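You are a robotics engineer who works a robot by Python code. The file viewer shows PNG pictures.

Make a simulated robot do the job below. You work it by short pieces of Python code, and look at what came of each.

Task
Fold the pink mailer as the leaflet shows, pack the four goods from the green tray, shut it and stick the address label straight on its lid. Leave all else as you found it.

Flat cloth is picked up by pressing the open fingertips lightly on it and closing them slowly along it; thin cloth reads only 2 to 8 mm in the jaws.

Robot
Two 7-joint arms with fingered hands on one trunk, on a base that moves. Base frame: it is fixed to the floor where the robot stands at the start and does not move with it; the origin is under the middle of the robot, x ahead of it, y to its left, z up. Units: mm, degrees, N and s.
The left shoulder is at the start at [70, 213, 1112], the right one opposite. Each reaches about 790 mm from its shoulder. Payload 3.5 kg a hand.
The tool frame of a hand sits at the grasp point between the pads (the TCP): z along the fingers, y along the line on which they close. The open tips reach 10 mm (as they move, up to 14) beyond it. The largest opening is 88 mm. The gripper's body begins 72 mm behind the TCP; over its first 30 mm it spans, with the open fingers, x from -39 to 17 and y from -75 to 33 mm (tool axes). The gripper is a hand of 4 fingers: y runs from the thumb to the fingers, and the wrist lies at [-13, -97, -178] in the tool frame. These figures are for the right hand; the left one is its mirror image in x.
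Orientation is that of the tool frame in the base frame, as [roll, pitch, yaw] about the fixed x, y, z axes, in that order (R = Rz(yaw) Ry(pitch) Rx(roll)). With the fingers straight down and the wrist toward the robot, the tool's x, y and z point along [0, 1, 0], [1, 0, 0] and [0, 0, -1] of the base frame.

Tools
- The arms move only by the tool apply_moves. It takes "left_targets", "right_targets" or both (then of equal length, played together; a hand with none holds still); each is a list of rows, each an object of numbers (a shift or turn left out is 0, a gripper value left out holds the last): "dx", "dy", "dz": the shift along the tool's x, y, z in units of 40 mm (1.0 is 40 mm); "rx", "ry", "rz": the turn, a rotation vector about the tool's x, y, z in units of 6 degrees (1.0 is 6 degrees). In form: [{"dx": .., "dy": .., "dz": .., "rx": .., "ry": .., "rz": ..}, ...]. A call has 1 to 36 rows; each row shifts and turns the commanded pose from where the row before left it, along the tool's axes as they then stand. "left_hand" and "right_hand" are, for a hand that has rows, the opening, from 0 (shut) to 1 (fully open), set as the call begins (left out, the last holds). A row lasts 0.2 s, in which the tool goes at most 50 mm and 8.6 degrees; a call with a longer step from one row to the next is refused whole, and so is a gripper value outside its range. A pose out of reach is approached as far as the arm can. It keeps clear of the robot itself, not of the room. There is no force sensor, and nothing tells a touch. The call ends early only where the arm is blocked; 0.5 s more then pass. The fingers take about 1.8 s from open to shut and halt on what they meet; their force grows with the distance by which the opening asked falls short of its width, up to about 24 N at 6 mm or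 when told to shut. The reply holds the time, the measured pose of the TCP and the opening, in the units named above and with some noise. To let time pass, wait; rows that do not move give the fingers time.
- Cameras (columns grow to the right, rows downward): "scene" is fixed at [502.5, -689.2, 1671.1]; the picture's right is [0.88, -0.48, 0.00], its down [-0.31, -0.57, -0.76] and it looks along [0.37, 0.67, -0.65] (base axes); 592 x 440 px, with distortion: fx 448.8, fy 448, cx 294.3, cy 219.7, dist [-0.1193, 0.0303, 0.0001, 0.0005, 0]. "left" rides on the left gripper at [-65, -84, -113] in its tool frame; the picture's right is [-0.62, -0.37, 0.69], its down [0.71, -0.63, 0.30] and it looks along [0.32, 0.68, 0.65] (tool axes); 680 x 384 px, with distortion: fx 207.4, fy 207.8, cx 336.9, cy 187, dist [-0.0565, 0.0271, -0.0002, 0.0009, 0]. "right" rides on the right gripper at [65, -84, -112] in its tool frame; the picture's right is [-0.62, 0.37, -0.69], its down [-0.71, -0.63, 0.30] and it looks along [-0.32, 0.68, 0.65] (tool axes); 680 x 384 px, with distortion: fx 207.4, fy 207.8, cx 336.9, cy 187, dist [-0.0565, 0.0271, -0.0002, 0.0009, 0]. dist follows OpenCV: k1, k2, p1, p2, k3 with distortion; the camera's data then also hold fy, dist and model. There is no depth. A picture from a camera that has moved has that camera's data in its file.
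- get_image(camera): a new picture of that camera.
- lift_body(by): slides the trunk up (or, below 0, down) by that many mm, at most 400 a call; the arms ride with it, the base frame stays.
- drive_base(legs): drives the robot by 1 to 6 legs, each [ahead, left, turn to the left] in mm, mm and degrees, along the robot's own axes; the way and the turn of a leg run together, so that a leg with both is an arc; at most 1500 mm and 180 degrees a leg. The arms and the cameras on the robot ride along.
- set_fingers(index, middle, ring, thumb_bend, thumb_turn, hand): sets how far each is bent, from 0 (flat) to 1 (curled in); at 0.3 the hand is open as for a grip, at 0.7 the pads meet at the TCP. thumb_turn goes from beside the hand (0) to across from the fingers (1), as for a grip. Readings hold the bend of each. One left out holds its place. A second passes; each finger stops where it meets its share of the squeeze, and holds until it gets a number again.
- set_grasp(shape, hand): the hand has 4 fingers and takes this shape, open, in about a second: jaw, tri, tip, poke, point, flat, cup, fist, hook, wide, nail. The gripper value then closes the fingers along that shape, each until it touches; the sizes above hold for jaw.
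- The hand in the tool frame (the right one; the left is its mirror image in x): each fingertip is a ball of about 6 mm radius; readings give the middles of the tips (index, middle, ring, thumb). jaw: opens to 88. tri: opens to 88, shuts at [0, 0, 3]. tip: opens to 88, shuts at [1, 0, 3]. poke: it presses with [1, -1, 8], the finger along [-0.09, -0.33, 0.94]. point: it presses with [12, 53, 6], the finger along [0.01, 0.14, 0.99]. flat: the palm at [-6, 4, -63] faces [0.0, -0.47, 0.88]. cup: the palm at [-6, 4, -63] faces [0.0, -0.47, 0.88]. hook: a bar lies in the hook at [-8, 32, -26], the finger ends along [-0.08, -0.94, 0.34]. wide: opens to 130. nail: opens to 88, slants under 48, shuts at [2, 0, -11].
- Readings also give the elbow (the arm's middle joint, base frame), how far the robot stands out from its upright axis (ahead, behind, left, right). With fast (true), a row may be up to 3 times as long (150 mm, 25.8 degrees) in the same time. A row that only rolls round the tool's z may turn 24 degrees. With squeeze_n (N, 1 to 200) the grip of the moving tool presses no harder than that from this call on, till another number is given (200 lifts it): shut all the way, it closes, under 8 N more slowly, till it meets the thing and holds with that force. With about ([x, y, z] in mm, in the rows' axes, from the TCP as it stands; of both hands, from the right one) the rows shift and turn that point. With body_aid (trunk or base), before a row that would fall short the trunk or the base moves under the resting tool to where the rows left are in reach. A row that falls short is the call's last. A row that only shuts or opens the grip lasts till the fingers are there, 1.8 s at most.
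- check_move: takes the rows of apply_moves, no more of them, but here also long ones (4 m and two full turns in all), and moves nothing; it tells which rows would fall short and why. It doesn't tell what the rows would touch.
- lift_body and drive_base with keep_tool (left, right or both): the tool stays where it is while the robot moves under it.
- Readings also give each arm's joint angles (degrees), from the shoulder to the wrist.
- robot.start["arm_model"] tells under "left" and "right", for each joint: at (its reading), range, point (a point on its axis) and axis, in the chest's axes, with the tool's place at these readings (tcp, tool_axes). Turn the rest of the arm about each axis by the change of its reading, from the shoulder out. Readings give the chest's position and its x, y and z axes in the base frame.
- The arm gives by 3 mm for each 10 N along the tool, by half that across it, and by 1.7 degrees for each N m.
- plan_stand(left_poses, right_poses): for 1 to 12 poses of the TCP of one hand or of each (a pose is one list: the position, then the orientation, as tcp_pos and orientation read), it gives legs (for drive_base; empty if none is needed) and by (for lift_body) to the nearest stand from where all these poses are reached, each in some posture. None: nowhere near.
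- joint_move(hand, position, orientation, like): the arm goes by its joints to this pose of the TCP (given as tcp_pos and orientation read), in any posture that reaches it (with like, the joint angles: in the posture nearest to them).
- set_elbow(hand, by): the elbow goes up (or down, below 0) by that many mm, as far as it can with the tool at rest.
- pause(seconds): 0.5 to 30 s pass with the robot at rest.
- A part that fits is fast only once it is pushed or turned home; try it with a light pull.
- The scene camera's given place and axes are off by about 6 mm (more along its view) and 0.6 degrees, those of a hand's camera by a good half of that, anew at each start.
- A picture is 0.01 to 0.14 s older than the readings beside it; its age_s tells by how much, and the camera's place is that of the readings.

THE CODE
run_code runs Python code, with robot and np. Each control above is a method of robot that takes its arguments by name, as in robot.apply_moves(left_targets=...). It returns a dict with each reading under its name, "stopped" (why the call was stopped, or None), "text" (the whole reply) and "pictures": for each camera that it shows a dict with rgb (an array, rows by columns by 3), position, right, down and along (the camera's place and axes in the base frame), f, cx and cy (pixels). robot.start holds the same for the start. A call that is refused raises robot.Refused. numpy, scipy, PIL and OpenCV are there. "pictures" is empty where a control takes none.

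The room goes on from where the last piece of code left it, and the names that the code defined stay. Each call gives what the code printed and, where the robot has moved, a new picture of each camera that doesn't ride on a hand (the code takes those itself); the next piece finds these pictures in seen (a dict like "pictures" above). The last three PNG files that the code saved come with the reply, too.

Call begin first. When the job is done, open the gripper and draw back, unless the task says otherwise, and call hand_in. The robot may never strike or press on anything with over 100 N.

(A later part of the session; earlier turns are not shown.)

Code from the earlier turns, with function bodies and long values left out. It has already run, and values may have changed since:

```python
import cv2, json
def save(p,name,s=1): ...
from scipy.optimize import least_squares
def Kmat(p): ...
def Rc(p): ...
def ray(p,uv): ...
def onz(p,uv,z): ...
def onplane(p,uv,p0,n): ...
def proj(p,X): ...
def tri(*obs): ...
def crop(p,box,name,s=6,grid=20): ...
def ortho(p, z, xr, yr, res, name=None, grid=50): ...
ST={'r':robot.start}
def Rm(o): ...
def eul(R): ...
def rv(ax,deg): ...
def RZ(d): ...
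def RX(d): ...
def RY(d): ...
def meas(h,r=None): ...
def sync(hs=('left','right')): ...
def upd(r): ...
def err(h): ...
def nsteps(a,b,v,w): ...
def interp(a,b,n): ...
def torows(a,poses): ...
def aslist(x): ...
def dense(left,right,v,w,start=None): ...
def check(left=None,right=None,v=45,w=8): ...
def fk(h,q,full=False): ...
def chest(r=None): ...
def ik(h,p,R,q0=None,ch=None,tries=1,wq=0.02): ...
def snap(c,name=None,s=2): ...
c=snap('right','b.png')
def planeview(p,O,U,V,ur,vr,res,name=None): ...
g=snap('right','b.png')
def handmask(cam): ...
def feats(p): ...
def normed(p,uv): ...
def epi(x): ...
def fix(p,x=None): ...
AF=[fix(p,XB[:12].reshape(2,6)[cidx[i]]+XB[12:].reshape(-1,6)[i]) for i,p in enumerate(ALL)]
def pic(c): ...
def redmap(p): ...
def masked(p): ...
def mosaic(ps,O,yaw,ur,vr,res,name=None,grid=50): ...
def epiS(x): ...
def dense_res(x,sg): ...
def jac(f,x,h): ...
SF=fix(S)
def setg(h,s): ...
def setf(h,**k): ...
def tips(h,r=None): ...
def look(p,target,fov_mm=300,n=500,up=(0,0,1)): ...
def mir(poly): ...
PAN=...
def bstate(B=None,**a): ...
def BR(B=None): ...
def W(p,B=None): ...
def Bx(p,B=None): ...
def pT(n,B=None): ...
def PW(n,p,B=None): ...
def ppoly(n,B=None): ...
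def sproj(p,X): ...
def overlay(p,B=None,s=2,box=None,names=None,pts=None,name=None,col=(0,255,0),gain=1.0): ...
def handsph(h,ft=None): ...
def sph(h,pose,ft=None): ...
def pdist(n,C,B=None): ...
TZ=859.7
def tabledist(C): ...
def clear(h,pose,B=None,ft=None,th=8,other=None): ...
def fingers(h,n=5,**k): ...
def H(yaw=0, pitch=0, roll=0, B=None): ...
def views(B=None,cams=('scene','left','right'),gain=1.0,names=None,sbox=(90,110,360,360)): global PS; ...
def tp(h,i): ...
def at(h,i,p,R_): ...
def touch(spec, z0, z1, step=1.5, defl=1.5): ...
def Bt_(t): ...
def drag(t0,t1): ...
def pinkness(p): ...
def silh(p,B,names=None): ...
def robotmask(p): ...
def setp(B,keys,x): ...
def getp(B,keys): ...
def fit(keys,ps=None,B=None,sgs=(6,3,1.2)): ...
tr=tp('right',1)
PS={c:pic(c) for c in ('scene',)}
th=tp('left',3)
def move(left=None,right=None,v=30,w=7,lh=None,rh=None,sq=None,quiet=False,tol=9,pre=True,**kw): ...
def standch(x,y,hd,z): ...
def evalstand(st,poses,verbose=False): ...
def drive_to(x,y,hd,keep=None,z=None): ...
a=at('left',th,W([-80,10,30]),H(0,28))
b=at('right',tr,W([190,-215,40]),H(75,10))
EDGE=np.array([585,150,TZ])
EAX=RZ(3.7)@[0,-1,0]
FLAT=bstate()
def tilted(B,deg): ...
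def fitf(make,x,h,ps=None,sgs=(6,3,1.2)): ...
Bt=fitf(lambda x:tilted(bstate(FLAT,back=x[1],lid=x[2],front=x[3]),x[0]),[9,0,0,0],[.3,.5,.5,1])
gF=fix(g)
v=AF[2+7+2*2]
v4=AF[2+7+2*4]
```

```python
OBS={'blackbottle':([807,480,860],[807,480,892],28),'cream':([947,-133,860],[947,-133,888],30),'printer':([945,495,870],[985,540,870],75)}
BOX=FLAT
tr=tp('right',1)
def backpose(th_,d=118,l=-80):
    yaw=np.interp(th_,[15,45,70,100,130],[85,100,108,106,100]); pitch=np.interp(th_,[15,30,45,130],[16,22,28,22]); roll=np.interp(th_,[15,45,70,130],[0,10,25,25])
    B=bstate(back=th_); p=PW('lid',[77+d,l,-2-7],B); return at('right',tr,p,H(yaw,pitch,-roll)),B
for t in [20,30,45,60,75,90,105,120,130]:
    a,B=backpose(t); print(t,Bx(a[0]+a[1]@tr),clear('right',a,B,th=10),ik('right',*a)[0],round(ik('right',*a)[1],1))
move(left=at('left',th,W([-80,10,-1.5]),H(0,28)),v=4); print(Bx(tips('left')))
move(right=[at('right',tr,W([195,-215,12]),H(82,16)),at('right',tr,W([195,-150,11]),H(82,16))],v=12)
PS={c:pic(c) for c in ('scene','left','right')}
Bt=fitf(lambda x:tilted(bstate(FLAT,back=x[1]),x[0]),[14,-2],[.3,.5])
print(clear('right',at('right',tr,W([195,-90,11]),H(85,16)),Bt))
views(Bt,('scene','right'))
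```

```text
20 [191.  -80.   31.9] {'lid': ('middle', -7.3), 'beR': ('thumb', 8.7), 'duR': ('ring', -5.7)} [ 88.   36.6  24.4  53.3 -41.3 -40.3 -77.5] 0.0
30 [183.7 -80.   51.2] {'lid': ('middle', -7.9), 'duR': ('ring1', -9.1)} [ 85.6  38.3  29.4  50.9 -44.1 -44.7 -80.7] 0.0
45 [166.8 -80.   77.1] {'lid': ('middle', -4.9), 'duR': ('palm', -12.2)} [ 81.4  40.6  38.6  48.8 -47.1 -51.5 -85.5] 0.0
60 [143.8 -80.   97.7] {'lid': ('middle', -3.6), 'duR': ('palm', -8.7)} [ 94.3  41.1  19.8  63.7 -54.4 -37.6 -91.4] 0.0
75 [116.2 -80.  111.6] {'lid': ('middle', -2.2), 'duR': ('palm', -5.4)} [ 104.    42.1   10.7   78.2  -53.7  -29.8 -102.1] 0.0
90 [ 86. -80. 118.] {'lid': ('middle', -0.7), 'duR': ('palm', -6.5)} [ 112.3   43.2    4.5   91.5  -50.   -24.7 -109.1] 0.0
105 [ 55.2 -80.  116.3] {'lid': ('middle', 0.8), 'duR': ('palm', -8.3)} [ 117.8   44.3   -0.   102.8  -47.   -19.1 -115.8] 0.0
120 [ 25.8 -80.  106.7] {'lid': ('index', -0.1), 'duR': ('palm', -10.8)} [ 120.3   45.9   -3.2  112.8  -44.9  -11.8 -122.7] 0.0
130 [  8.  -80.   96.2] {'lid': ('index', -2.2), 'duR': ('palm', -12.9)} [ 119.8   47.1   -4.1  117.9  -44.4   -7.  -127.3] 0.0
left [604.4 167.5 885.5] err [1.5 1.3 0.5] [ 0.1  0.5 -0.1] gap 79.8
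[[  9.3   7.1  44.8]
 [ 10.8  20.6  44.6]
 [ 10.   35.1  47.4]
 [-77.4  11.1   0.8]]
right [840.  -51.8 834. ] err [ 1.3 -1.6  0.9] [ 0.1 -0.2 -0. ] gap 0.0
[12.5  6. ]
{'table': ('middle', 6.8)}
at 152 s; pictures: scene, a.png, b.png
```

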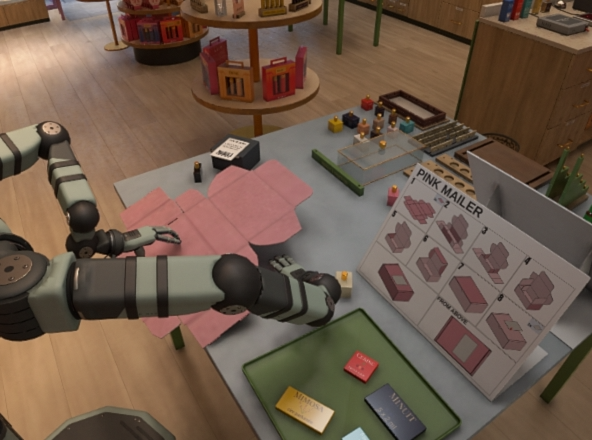

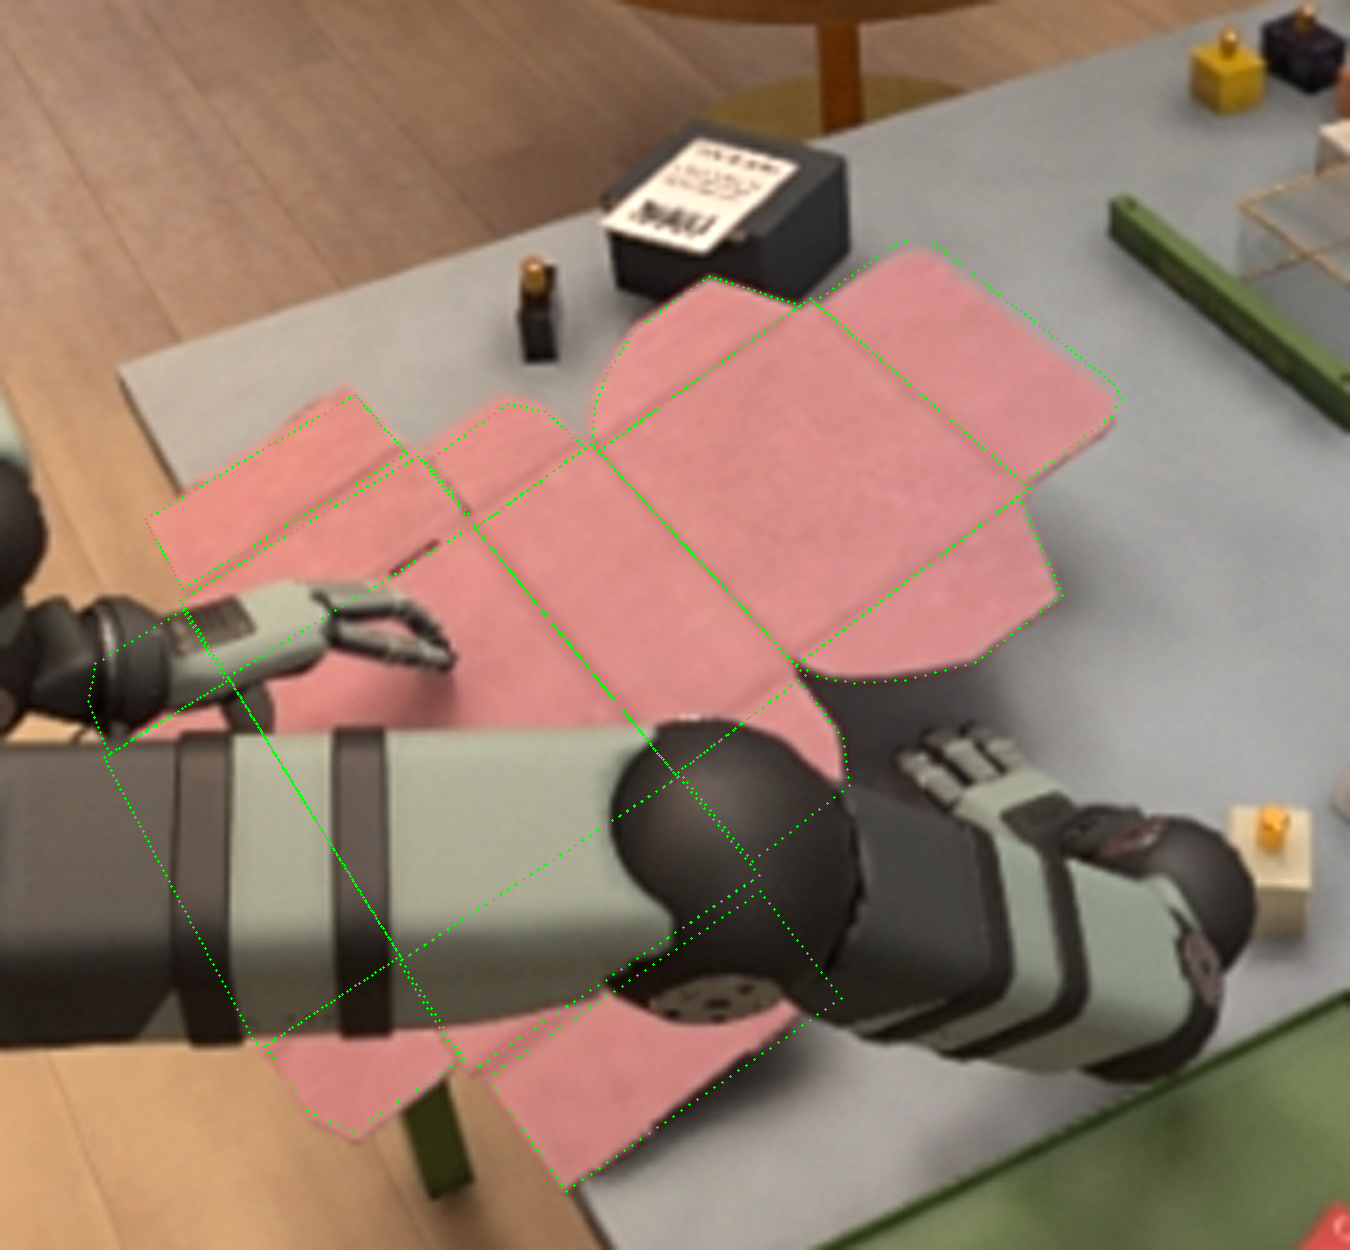

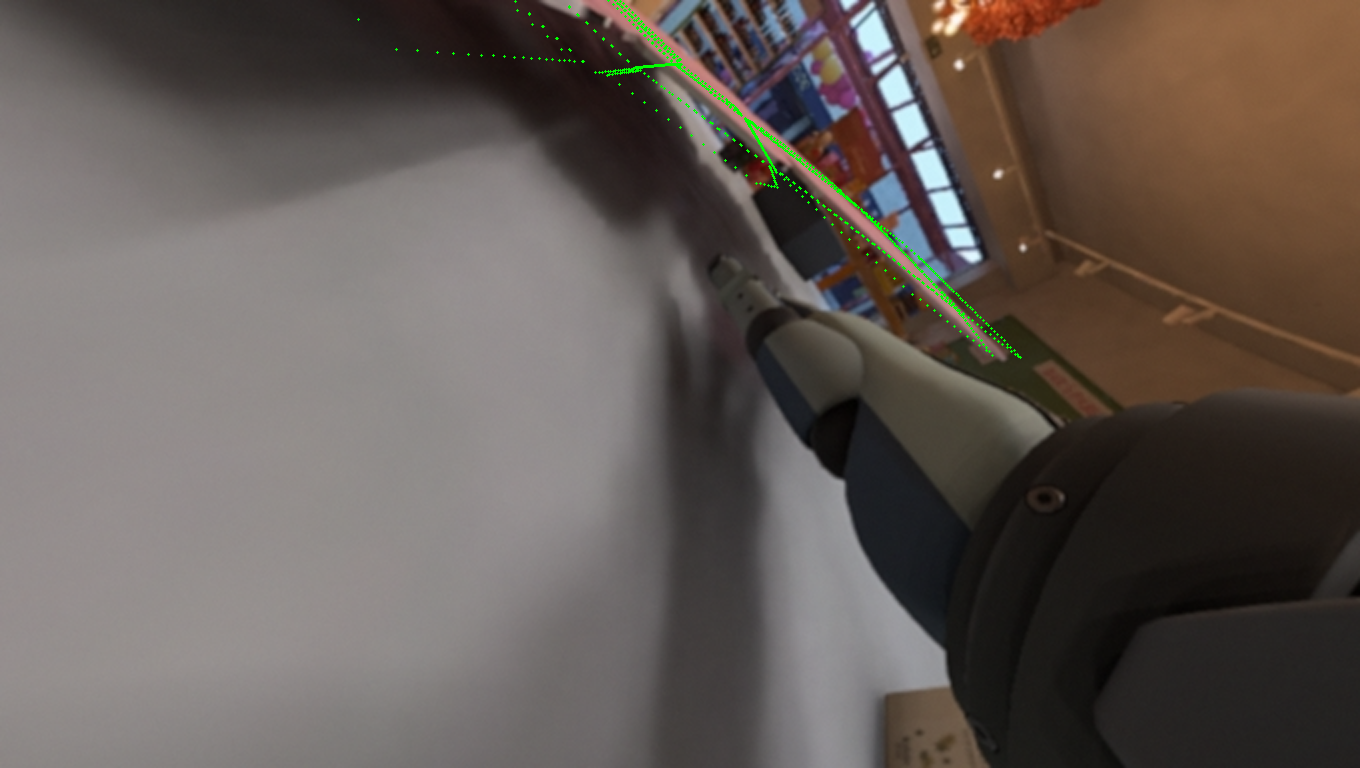

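```python
move(right=[at('right',tr,W([195,-130,11]),H(92,16)),at('right',tr,W([195,-85,11]),H(92,16))],v=12)
def backpose(th_,ypr,d=118,l=-82,off=9):
    B=bstate(back=th_); p=PW('lid',[77+d,l,-2-off],B); return at('right',tr,p,H(*ypr)),B
for t in [30,45,60,90,120]:
    out=[]
    for yaw in (95,105,115):
        for pitch in (15,25,35):
            for roll in (-10,0,15):
                a,B=backpose(t,(yaw,pitch,roll)); c_=clear('right',a,B,th=30); 
                m=min([v[1] for k,v in c_.items() if k in('duR','beR')]+[30]); m2=min([v[1] for k,v in c_.items() if k not in('duR','beR','lid','back')]+[30])
                if m2>8: out.append((m,yaw,pitch,roll,c_.get('lid')))
    out.sort(key=lambda x:-x[0]); 
    print(t,[(o,round(ik('right',*backpose(t,o[1:4])[0])[1])) for o in out[:9:2]])
```

```text
right [846.5  12.4 833.7] err [ 0.4 -1.2  0.6] [ 0.  -0.1 -0. ] gap 0.0
30 [((-8.2, 95, 15, -10, ('middle', -7.6)), 0), ((-9.0, 95, 25, 15, ('index', -4.5)), 12), ((-9.3, 115, 25, 15, ('index', -6.5)), 58), ((-9.7, 105, 15, 0, ('middle', -7.4)), 0), ((-10.5, 105, 25, 0, ('index', -6.2)), 10)]
45 [((-5.4, 115, 35, 15, ('index', -6.0)), 54), ((-6.6, 95, 35, -10, ('index', -6.2)), 0), ((-8.9, 95, 15, -10, ('middle', -7.3)), 0), ((-9.1, 115, 15, 15, ('index', -4.2)), 31), ((-9.2, 105, 25, 15, ('index', -3.9)), 20)]
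60 [((-6.0, 95, 35, -10, ('index', -2.5)), 0), ((-6.2, 115, 35, 0, ('index', -6.8)), 10), ((-6.9, 115, 25, 15, ('index', -7.1)), 24), ((-7.4, 105, 35, 15, ('index', -6.2)), 12), ((-8.4, 115, 35, -10, ('index', -7.0)), 0)]
90 [((-3.4, 95, 35, -10, ('middle', 1.4)), 0), ((-5.6, 115, 35, 15, ('index', -6.6)), 0), ((-6.2, 105, 35, 15, ('index', -6.9)), 0), ((-6.2, 115, 25, 15, ('index', -6.7)), 0), ((-7.1, 115, 15, 0, ('index', -6.5)), 0)]
120 [((3.5, 115, 15, 15, ('index', -2.3)), 0), ((-2.6, 115, 35, 15, ('index', -3.6)), 0), ((-4.0, 105, 15, 15, ('index', -4.7)), 0), ((-5.7, 105, 35, 0, ('index', -6.4)), 0), ((-5.8, 105, 25, 15, ('index', -5.4)), 0)]
at 156 s; pictures: scene
```

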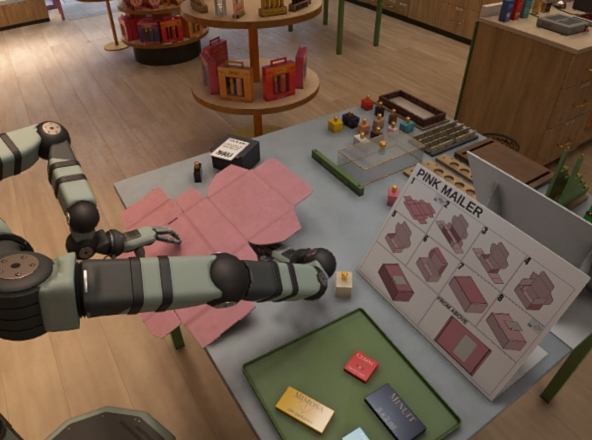

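```python
fm=tp('left',1)
move(left=[at('left',th,W([-78,10,1]),H(0,19)),at('left',th,W([-76,10,7]),H(0,9)),at('left',fm,W([24,15,9]),H(0,-3))],v=5,w=2)
move(left=at('left',fm,W([24,15,4]),H(0,-3)),v=4); print(Bx(tips('left')))
def ypr(t): return (np.interp(t,[20,45,70,100,130],[95,102,108,112,112]),np.interp(t,[20,30,45,130],[16,20,28,26]),np.interp(t,[20,45,70,130],[0,0,5,12]))
move(right=[backpose(t,ypr(t))[0] for t in (20,30,40,50)],v=8,w=2); print(Bx(tips('left')),Bx(tips('right')))
PS={c:pic(c) for c in ('scene','left','right')}
BOX=fit(['x','y','yaw','back','lid','duR'],B=bstate(back=55))
views()
```

```text
left [615.5 164.5 878.8] err [1.4 1.8 2.7] [ 0.1 -0.6  0.4] gap 83.3
left [617.8 164.4 875. ] err [3.7 1.7 3.9] [ 0.1 -0.8  0.5] gap 83.2
[[ 26.8   3.2   9.5]
 [ 27.5  17.    8.8]
 [ 28.4  31.2  11.3]
 [-71.5   7.1  14.1]]
right [826.6  23.7 888.6] err [ 1.9 -0.6 -1. ] [ 0.1 -0.5  0. ] gap 0.0
[[ 27.1   2.8  11.8]
 [ 27.9  16.6  11.1]
 [ 28.8  30.8  13.6]
 [-71.2   7.   15.4]] [[ 146.8  -96.4   82.5]
 [ 163.   -83.4   79.7]
 [ 182.8  -86.4   82.6]
 [ 133.6 -139.    85.5]]
{'x': 638.0, 'y': 161.2, 'yaw': 6.1, 'back': 44.0, 'lid': 12.1, 'duR': -12.0} res 5178.9
at 166 s; pictures: scene, a.png, b.png, c.png
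```

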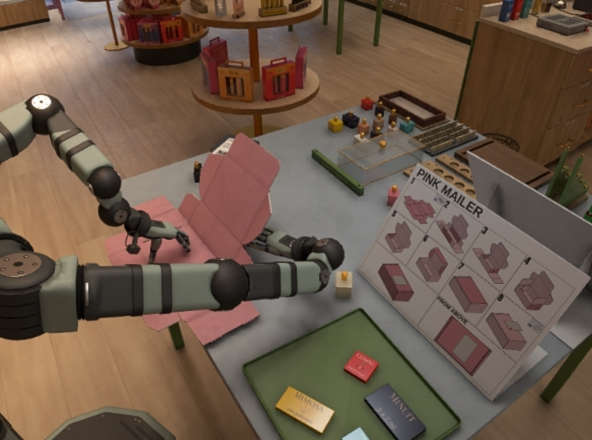

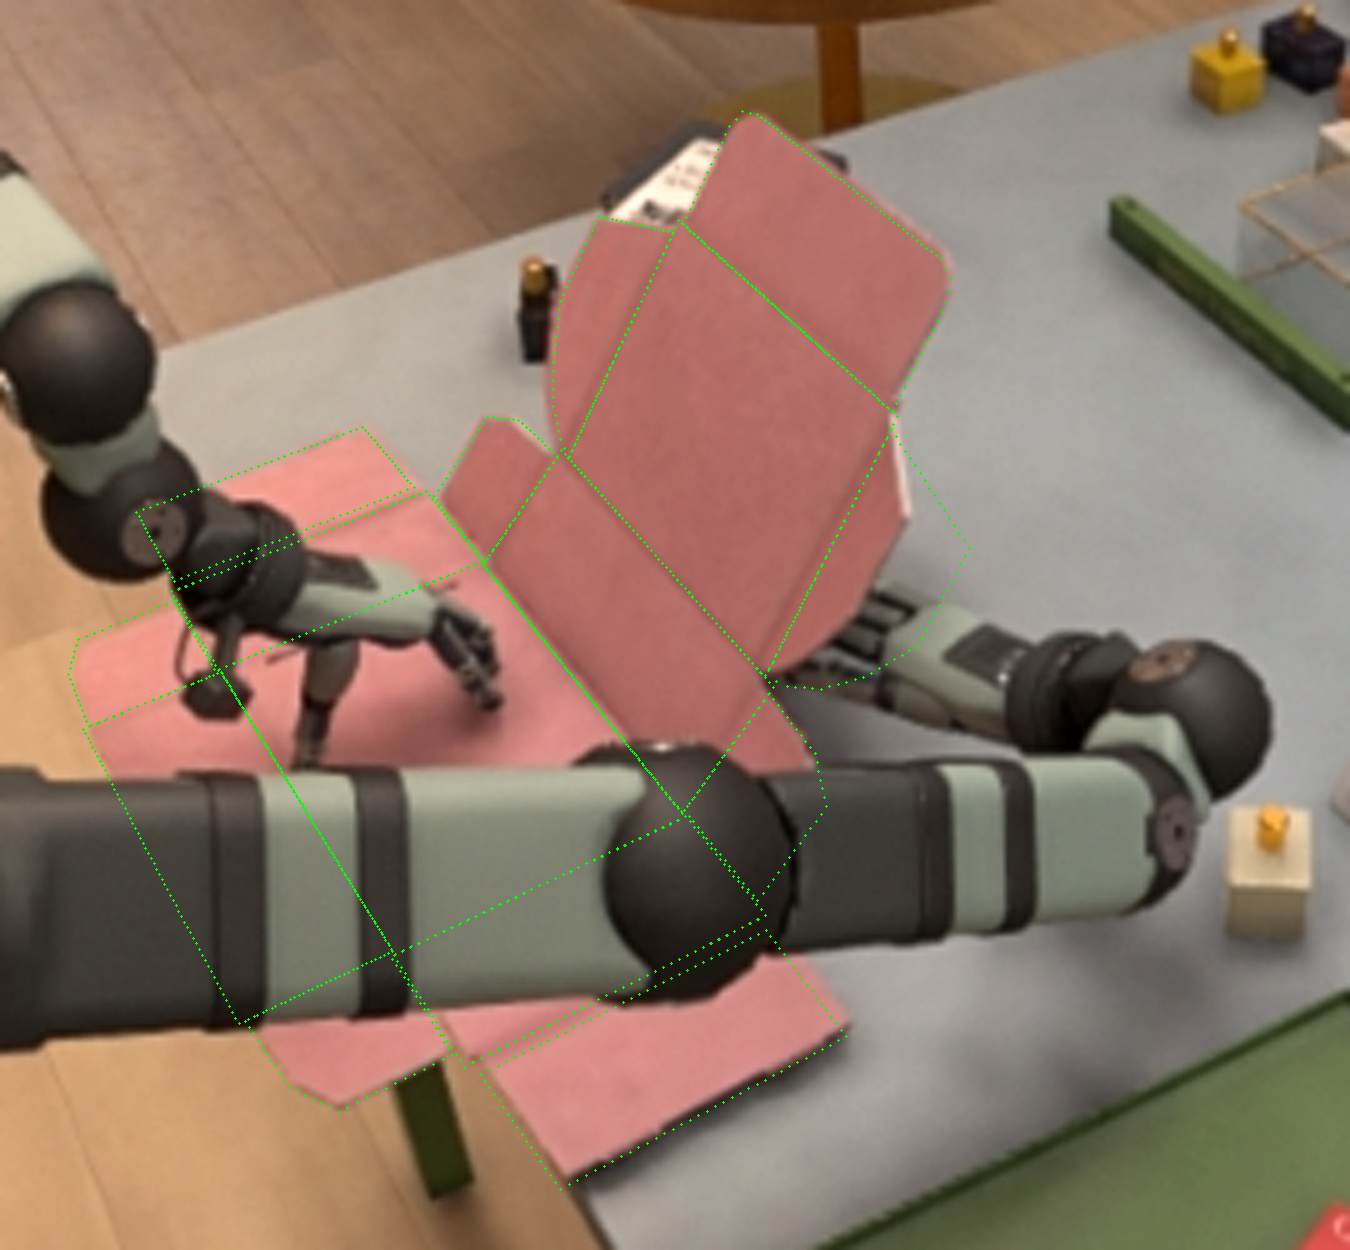

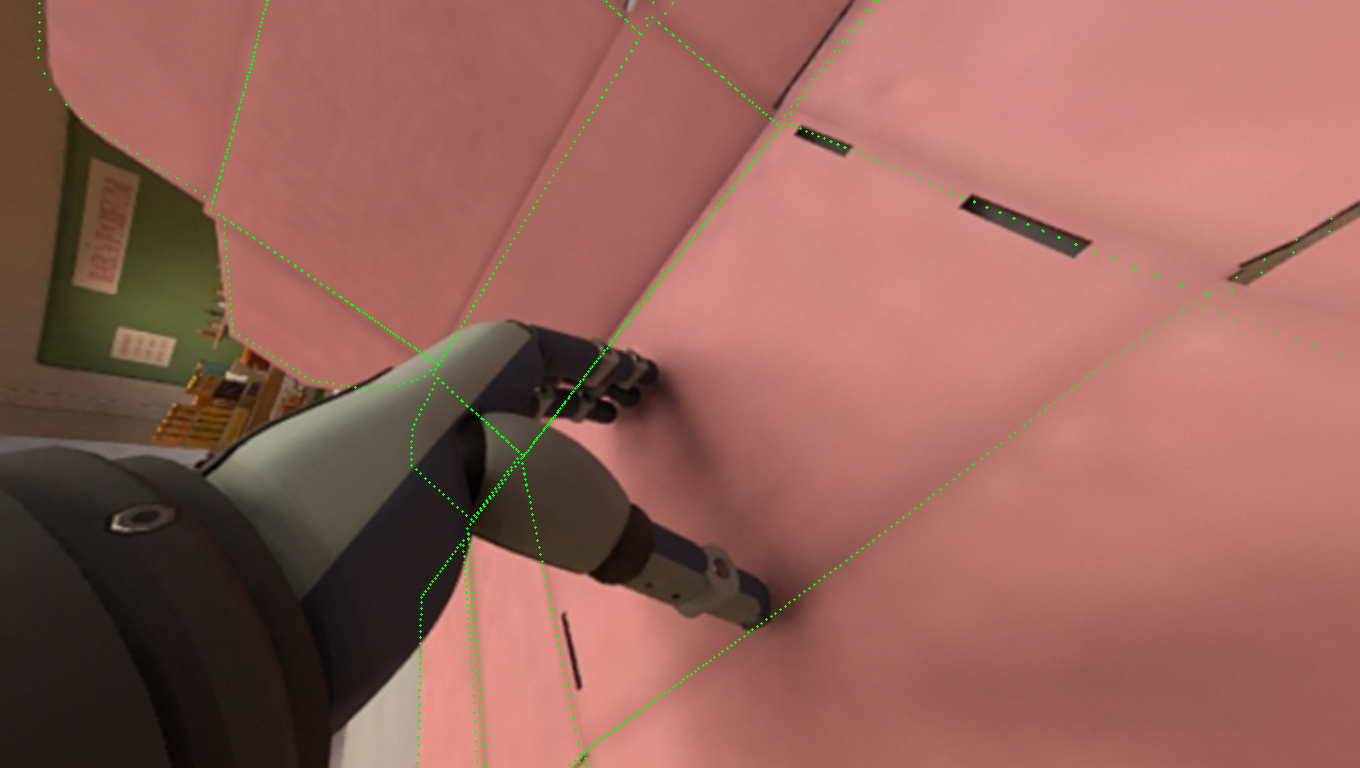

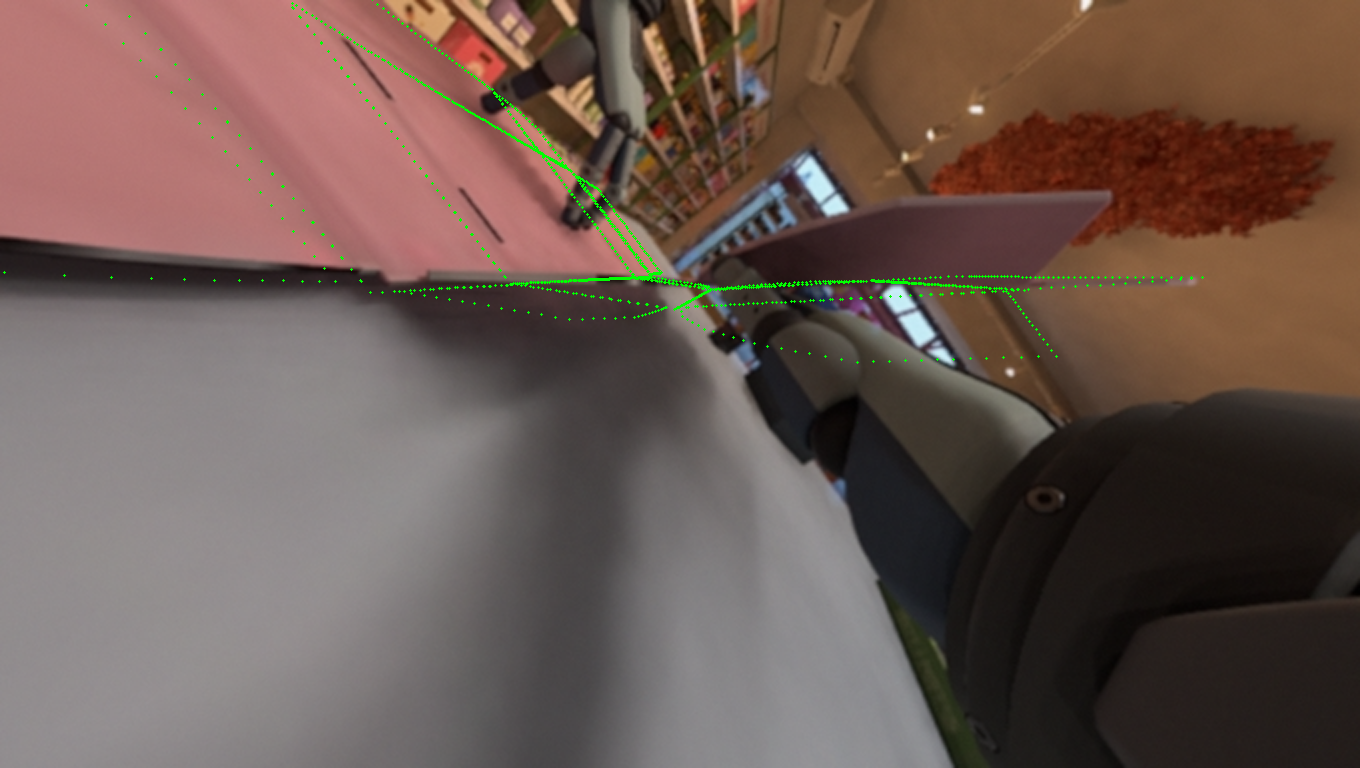

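```python
BOX=bstate(BOX,duR=25)
BOX=fit(['back','lid','duR'],[PS['scene']])
Bk=bstate(); BOX=bstate(Bk,back=0,lid=0,duR=0)
move(right=[backpose(t,ypr(t))[0] for t in (40,30,20)]+[at('right',tr,W([195,-110,11]),H(95,16)),at('right',tr,W([195,-150,11]),H(90,16))],v=10,w=3); print(Bx(tips('left')))
PS={c:pic(c) for c in ('scene','left','right')}
BOX=fit(['x','y','yaw','back','lid','duR'],[PS['scene']],B=bstate(back=20))
views()
```

```text
{'back': 48.5, 'lid': 5.5, 'duR': 21.3} res 2051.4
right [849.  -50.6 831.9] err [ 1.3 -1.3 -1.2] [0.2 0.1 0.3] gap 0.0
[[ 27.8   0.4   8.3]
 [ 28.7  14.6   7.1]
 [ 29.6  28.4  10.2]
 [-70.4   4.7  12.9]]
{'x': 640.6, 'y': 155.6, 'yaw': 6.8, 'back': 26.6, 'lid': -8.1, 'duR': 1.7} res 2043.3
at 170 s; pictures: scene, a.png, b.png, c.png
```

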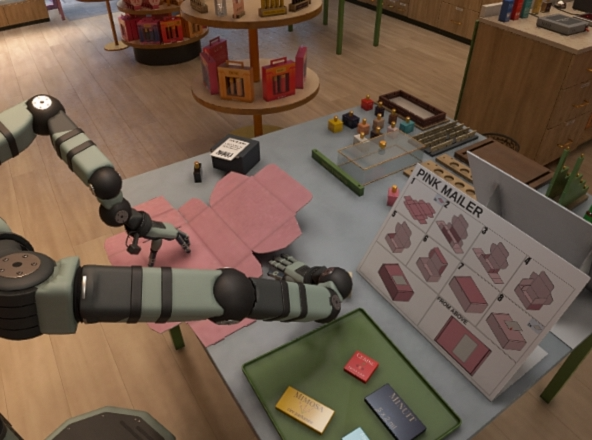

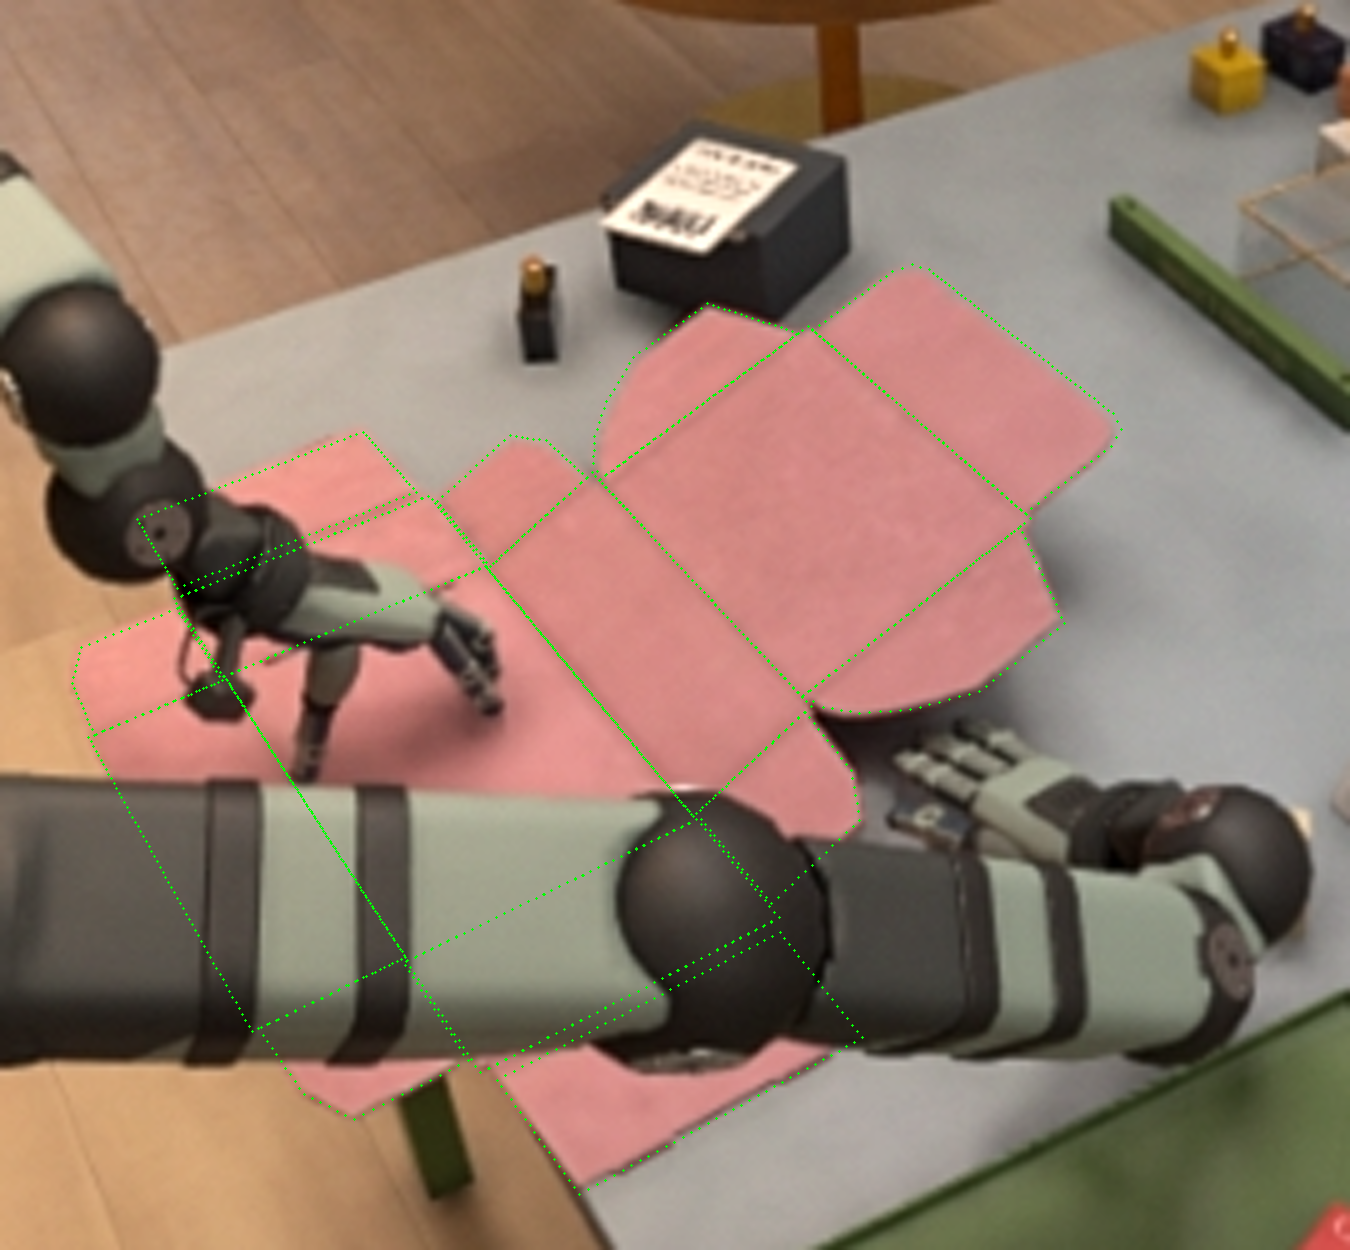

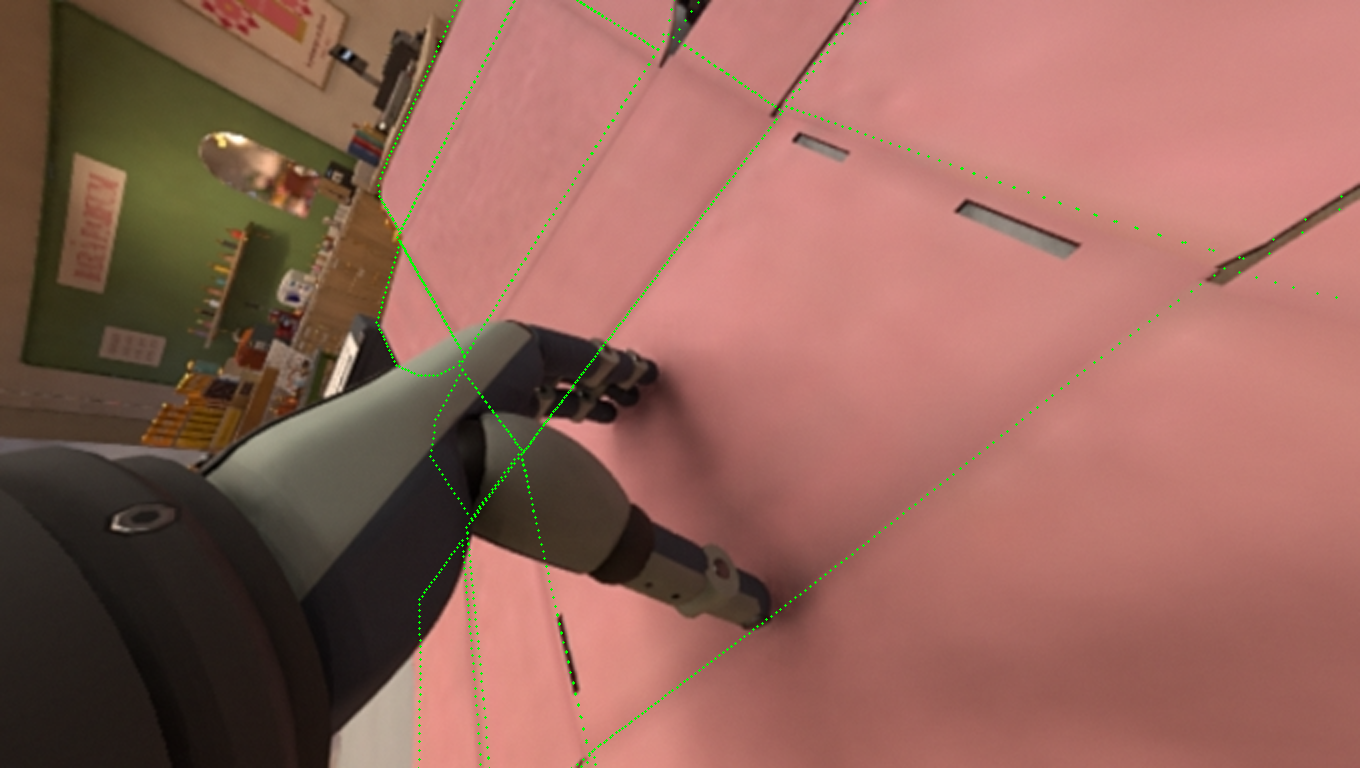

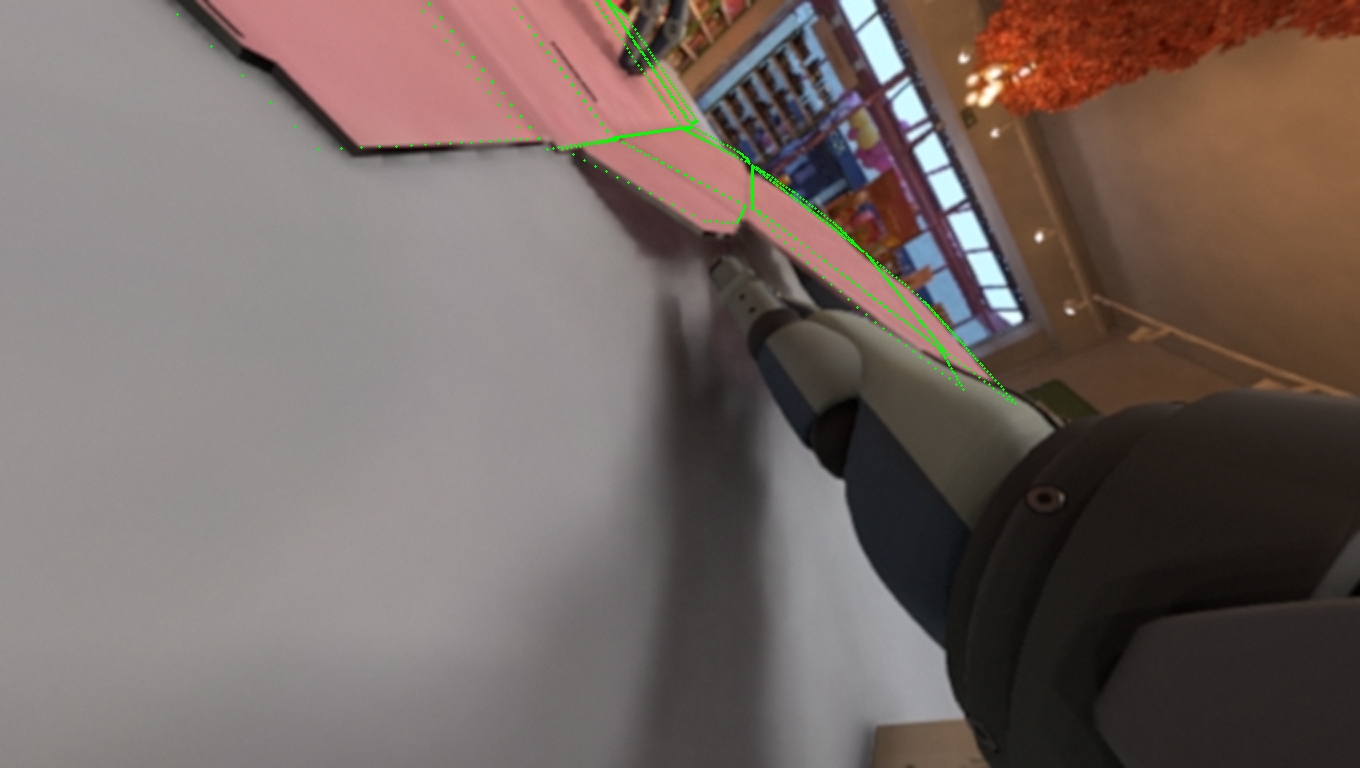

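```python
def occluded(p,X,B,own):
    o=p['position']; occ=np.zeros(len(X),bool)
    for n in PAN:
        R_,t=pT(n,B); a=(o-t)@R_; q=(X-t)@R_
        with np.errstate(all='ignore'): s=(a[2]+.8)/(a[2]-q[:,2])
        hit=a[:2]+(q[:,:2]-a[:2])*s[:,None]; poly=np.array(PAN[n][3],float);E=np.roll(poly,-1,0)-poly;d=hit[:,None]-poly
        cr=(E[:,0]*d[...,1]-E[:,1]*d[...,0])/np.linalg.norm(E,axis=1); ins=(cr>=.5).all(1)|(cr<=-.5).all(1)
        occ|=ins&(s>0)&(s<1)&(abs(q[:,2]+.8)>2)&(own!=n)
    return occ
def edgesamples(B,step=6):
    out=[]
    for n in PAN:
        poly=np.array(PAN[n][3],float)
        for a,b in zip(poly,np.roll(poly,-1,0)):
            L_=np.linalg.norm(b-a);k=int(L_/step)
            for t in (np.arange(k)+.5)/max(k,1):
                q=a+(b-a)*t; cre=None
                for m,(par,pt,ax,pl) in PAN.items():
                    if par is not None and (m==n or par==n):
                        i=0 if ax[0]==0 else 1; pl=np.array(pl)
                        if abs(q[i]-pt[i])<.1 and abs(a[i]-b[i])<.1 and pl[:,1-i].min()-.1<=q[1-i]<=pl[:,1-i].max()+.1: cre=m
                if cre is not None and (cre!=n or abs(B['a'][cre])<25): continue
                out.append((n,q[0],q[1],*((b-a)/L_)))
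    return np.array([o[0] for o in out]),np.array([o[1:] for o in out])
def edgepts(B,own,E):
    X=np.zeros((len(E),3));T=X.copy()
    for n in set(own):
        i=own==n;R_,t=pT(n,B);X[i]=np.c_[E[i,:2],np.full(i.sum(),-.7)]@R_.T+t;T[i]=np.c_[E[i,2:],np.zeros(i.sum())]@R_.T
    return X,T
from scipy.ndimage import map_coordinates
def efit(keys,ps=None,B=None,rads=(8,5,3,2),make=None,x0=None,show=True):
    ps=ps or list(PS.values());B=B or BOX
    make=make or (lambda x:setp(B,keys,x)); x=np.array(x0,float) if x0 is not None else getp(B,keys)
    D=[]
    for p in ps:
        im=cv2.GaussianBlur(p['rgb'].astype('f'),(0,0),.7); s=im.sum(2)+20
        D.append((p,np.dstack([np.log(s)*.6,(im[...,0]-im[...,1])/s*5,(im[...,2]-im[...,1])/s*5]),p.setdefault('rm',None) if p.get('rm') is not None else robotmask(p),cv2.dilate(pinkness(p),np.ones((5,5)))))
        p['rm']=D[-1][2]
    for rad in rads:
        Bb=make(x);own,E=edgesamples(Bb);X,T=edgepts(Bb,own,E);obs=[]
        for p,F,m,pk in D:
            uv,ok=sproj(p,X);uv2,_=sproj(p,X+T);Hh,Ww=m.shape
            ok&=(uv[:,0]>3)&(uv[:,0]<Ww-4)&(uv[:,1]>3)&(uv[:,1]<Hh-4); ok&=~occluded(p,X,Bb,own)
            i=np.where(ok)[0]; i=i[m[uv[i,1].astype(int),uv[i,0].astype(int)]>0]
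            if not len(i): continue
            t=uv2[i]-uv[i];t/=np.linalg.norm(t,axis=1)[:,None]+1e-9;nr=np.c_[-t[:,1],t[:,0]]
            ss=np.arange(-rad-.5,rad+.51,.25);Q=uv[i][:,None]+ss[None,:,None]*nr[:,None]
            V=np.stack([map_coordinates(F[...,c],[Q[...,1],Q[...,0]],order=1,mode='nearest') for c in range(3)],-1)
            G=np.linalg.norm(V[:,4:]-V[:,:-4],axis=2);sm=ss[2:-2];Qm=Q[:,2:-2]
            G=G*(map_coordinates(pk,[Qm[...,1],Qm[...,0]],order=1,mode='nearest')>.4)
            k=(G*np.exp(-.5*(sm/rad)**2)).argmax(1);gm=G[np.arange(len(i)),k];good=gm>.035
            obs.append((p,i[good],(uv[i]+sm[k][:,None]*nr)[good],nr[good],np.minimum(gm[good]/.12,1)))
        xp=x.copy()
        def f(x):
            Xx,_=edgepts(make(x),own,E); return np.concatenate([w*((sproj(p,Xx[i])[0]-q)*nr).sum(1) for p,i,q,nr,w in obs]+[(x-xp)*.05])
        o=least_squares(f,x,loss='cauchy',f_scale=max(rad/4,.6),max_nfev=12);x=o.x
    sd=np.sqrt(np.diag(np.linalg.inv(o.jac.T@o.jac)))*2
    if show: print(' '.join(f'{k}={v:.1f}({s:.1f})' for k,v,s in zip(keys,x,sd)),'n',len(o.fun),'med',round(float(np.median(abs(o.fun))),2))
    return make(x)
def grab(cams=('scene','left','right')):
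    global PS
    PS={c:pic(c) for c in cams}
    for p in PS.values(): p['rm']=robotmask(p)
def show(B=None,cams=None,gain=1.0,names=None,sbox=(90,90,360,360)):
    for c,n in zip(cams or PS,'abc'):
        if c=='scene': overlay(PS[c],B,s=4,box=sbox,name=n+'.png',gain=1.25*gain,names=names)
        else: overlay(PS[c],B,s=2,name=n+'.png',gain=gain,names=names)
BOX=efit(['x','y','yaw','back','lid','duR','tuck','duL'])
move(left=at('left',fm,W([15,15,50]),H(0,0)),v=15)
fingers('left',index=.42,middle=.42,ring=.42,thumb_turn=0.1,thumb_bend=.4)
for pit in (15,22,30):
    a=at('left',tp('left',1),W([15,-15,5]),H(0,pit))
    print(pit,Bx(a[0]+np.array(ST['r']['left_fingertips'])@a[1].T),clear('left',a,bstate(back=125,lid=10),th=25))
```

```text
x=640.4(0.4) y=157.7(1.2) yaw=7.0(0.1) back=22.9(0.6) lid=-2.8(0.9) duR=2.3(1.7) tuck=-2.0(1.3) duL=-0.4(1.2) n 466 med 0.27
left [607.3 158.9 913.8] err [ 2.7 -0.2 -0.7] [ 0.2 -0.1  0.2] gap 87.9
left [0.42, 0.41, 0.42, 0.36, 0.2] [[-5.0, 35.9, 3.8], [8.9, 37.6, 4.4], [22.8, 36.6, -0.5], [-87.0, -18.1, -57.1]]
15 [[  13.2  -28.9    5.1]
 [  15.   -15.     5. ]
 [  12.8   -1.1    9.5]
 [ -54.7 -110.9   50. ]] {'base': ('middle', -1.0), 'back': ('ring1', 18.1), 'lid': ('palm', 17.6), 'table': ('middle', 0.8)}
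22 [[  13.2  -28.9    4.9]
 [  15.   -15.     5. ]
 [  12.2   -1.1    9.2]
 [ -59.7 -110.9   41.2]] {'base': ('index', -1.1), 'back': ('ring1', 22.1), 'lid': ('ring1', 22.5), 'table': ('index', 0.7)}
30 [[  13.2  -28.9    4.7]
 [  15.   -15.     5. ]
 [  11.7   -1.1    8.7]
 [ -64.  -110.9   30.4]] {'base': ('index', -1.3), 'table': ('index', 0.5)}
at 178 s; pictures: scene
```

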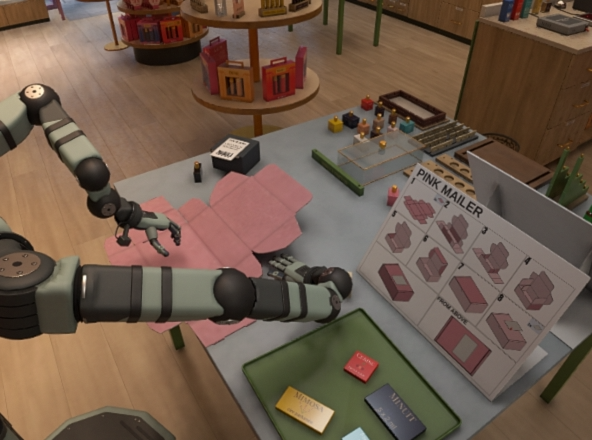

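```python
fm=tp('left',1); tr=tp('right',1); print(tr)
BOX=bstate(lid=0,duR=0,tuck=0,duL=0)
hold=at('left',fm,W([30,-15,0]),H(0,22))
move(left=[at('left',fm,W([30,-15,30]),H(0,22)),at('left',fm,W([30,-15,10]),H(0,22))],v=15)
move(left=hold,v=4); print(Bx(tips('left')))
def bp(t,l=-72): 
    a,B=backpose(t,ypr(t),d=114,l=l,off=9); return a
for t in (60,90,120): print(t,clear('right',bp(t),bstate(back=t),other=(hold,None)))
move(right=[at('right',tr,W([193,-110,11]),H(95,16)),at('right',tr,W([193,-80,16]),H(95,16))]+[bp(t) for t in range(20,91,10)],v=9,w=3); print(Bx(tips('left')),Bx(tips('right')))
grab(); BOX=efit(['x','y','yaw','back','lid','duR','beR'],B=bstate(back=88,lid=8,duR=15),rads=(14,8,5,3,2)); show()
```

```text
[ -8.9  88.3 -15.1]
left [638.9 134.  862. ] err [2.  0.8 0.5] [-0.1 -0.1  0.1] gap 100.1
left [639.7 132.9 855.4] err [ 2.8 -0.3  3.9] [ 0.1 -1.   0.1] gap 100.4
[[  31.3  -29.5    6.4]
 [  32.1  -15.1    7. ]
 [  29.7   -1.7    8.7]
 [ -42.6 -111.5   39.4]]
60 {'lid': ('index', -3.4), 'duR': ('index1', -8.9)}
90 {'lid': ('index', -6.9), 'duR': ('thumb', -6.7)}
120 {'lid': ('index', -4.5), 'duR': ('thumb', -4.8)}
right [763.7  24.  919. ] err [ 3.  -3.9 -4.2] [ 0.3 -1.  -0.1] gap 80.5
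[[  35.2  -28.    14.2]
 [  32.1  -13.1   13.7]
 [  32.8   -1.    16.1]
 [ -40.  -111.1   45. ]] [[  77.7  -92.4  114.7]
 [  89.1  -76.1  112. ]
 [ 109.8  -75.8  109.3]
 [  66.4 -141.2  116. ]]
x=642.6(0.5) y=171.6(0.3) yaw=8.7(0.1) back=101.2(1.1) lid=-8.3(1.5) duR=12.0(1.1) beR=-0.7(0.9) n 328 med 0.48
at 188 s; pictures: scene, a.png, b.png, c.png
```

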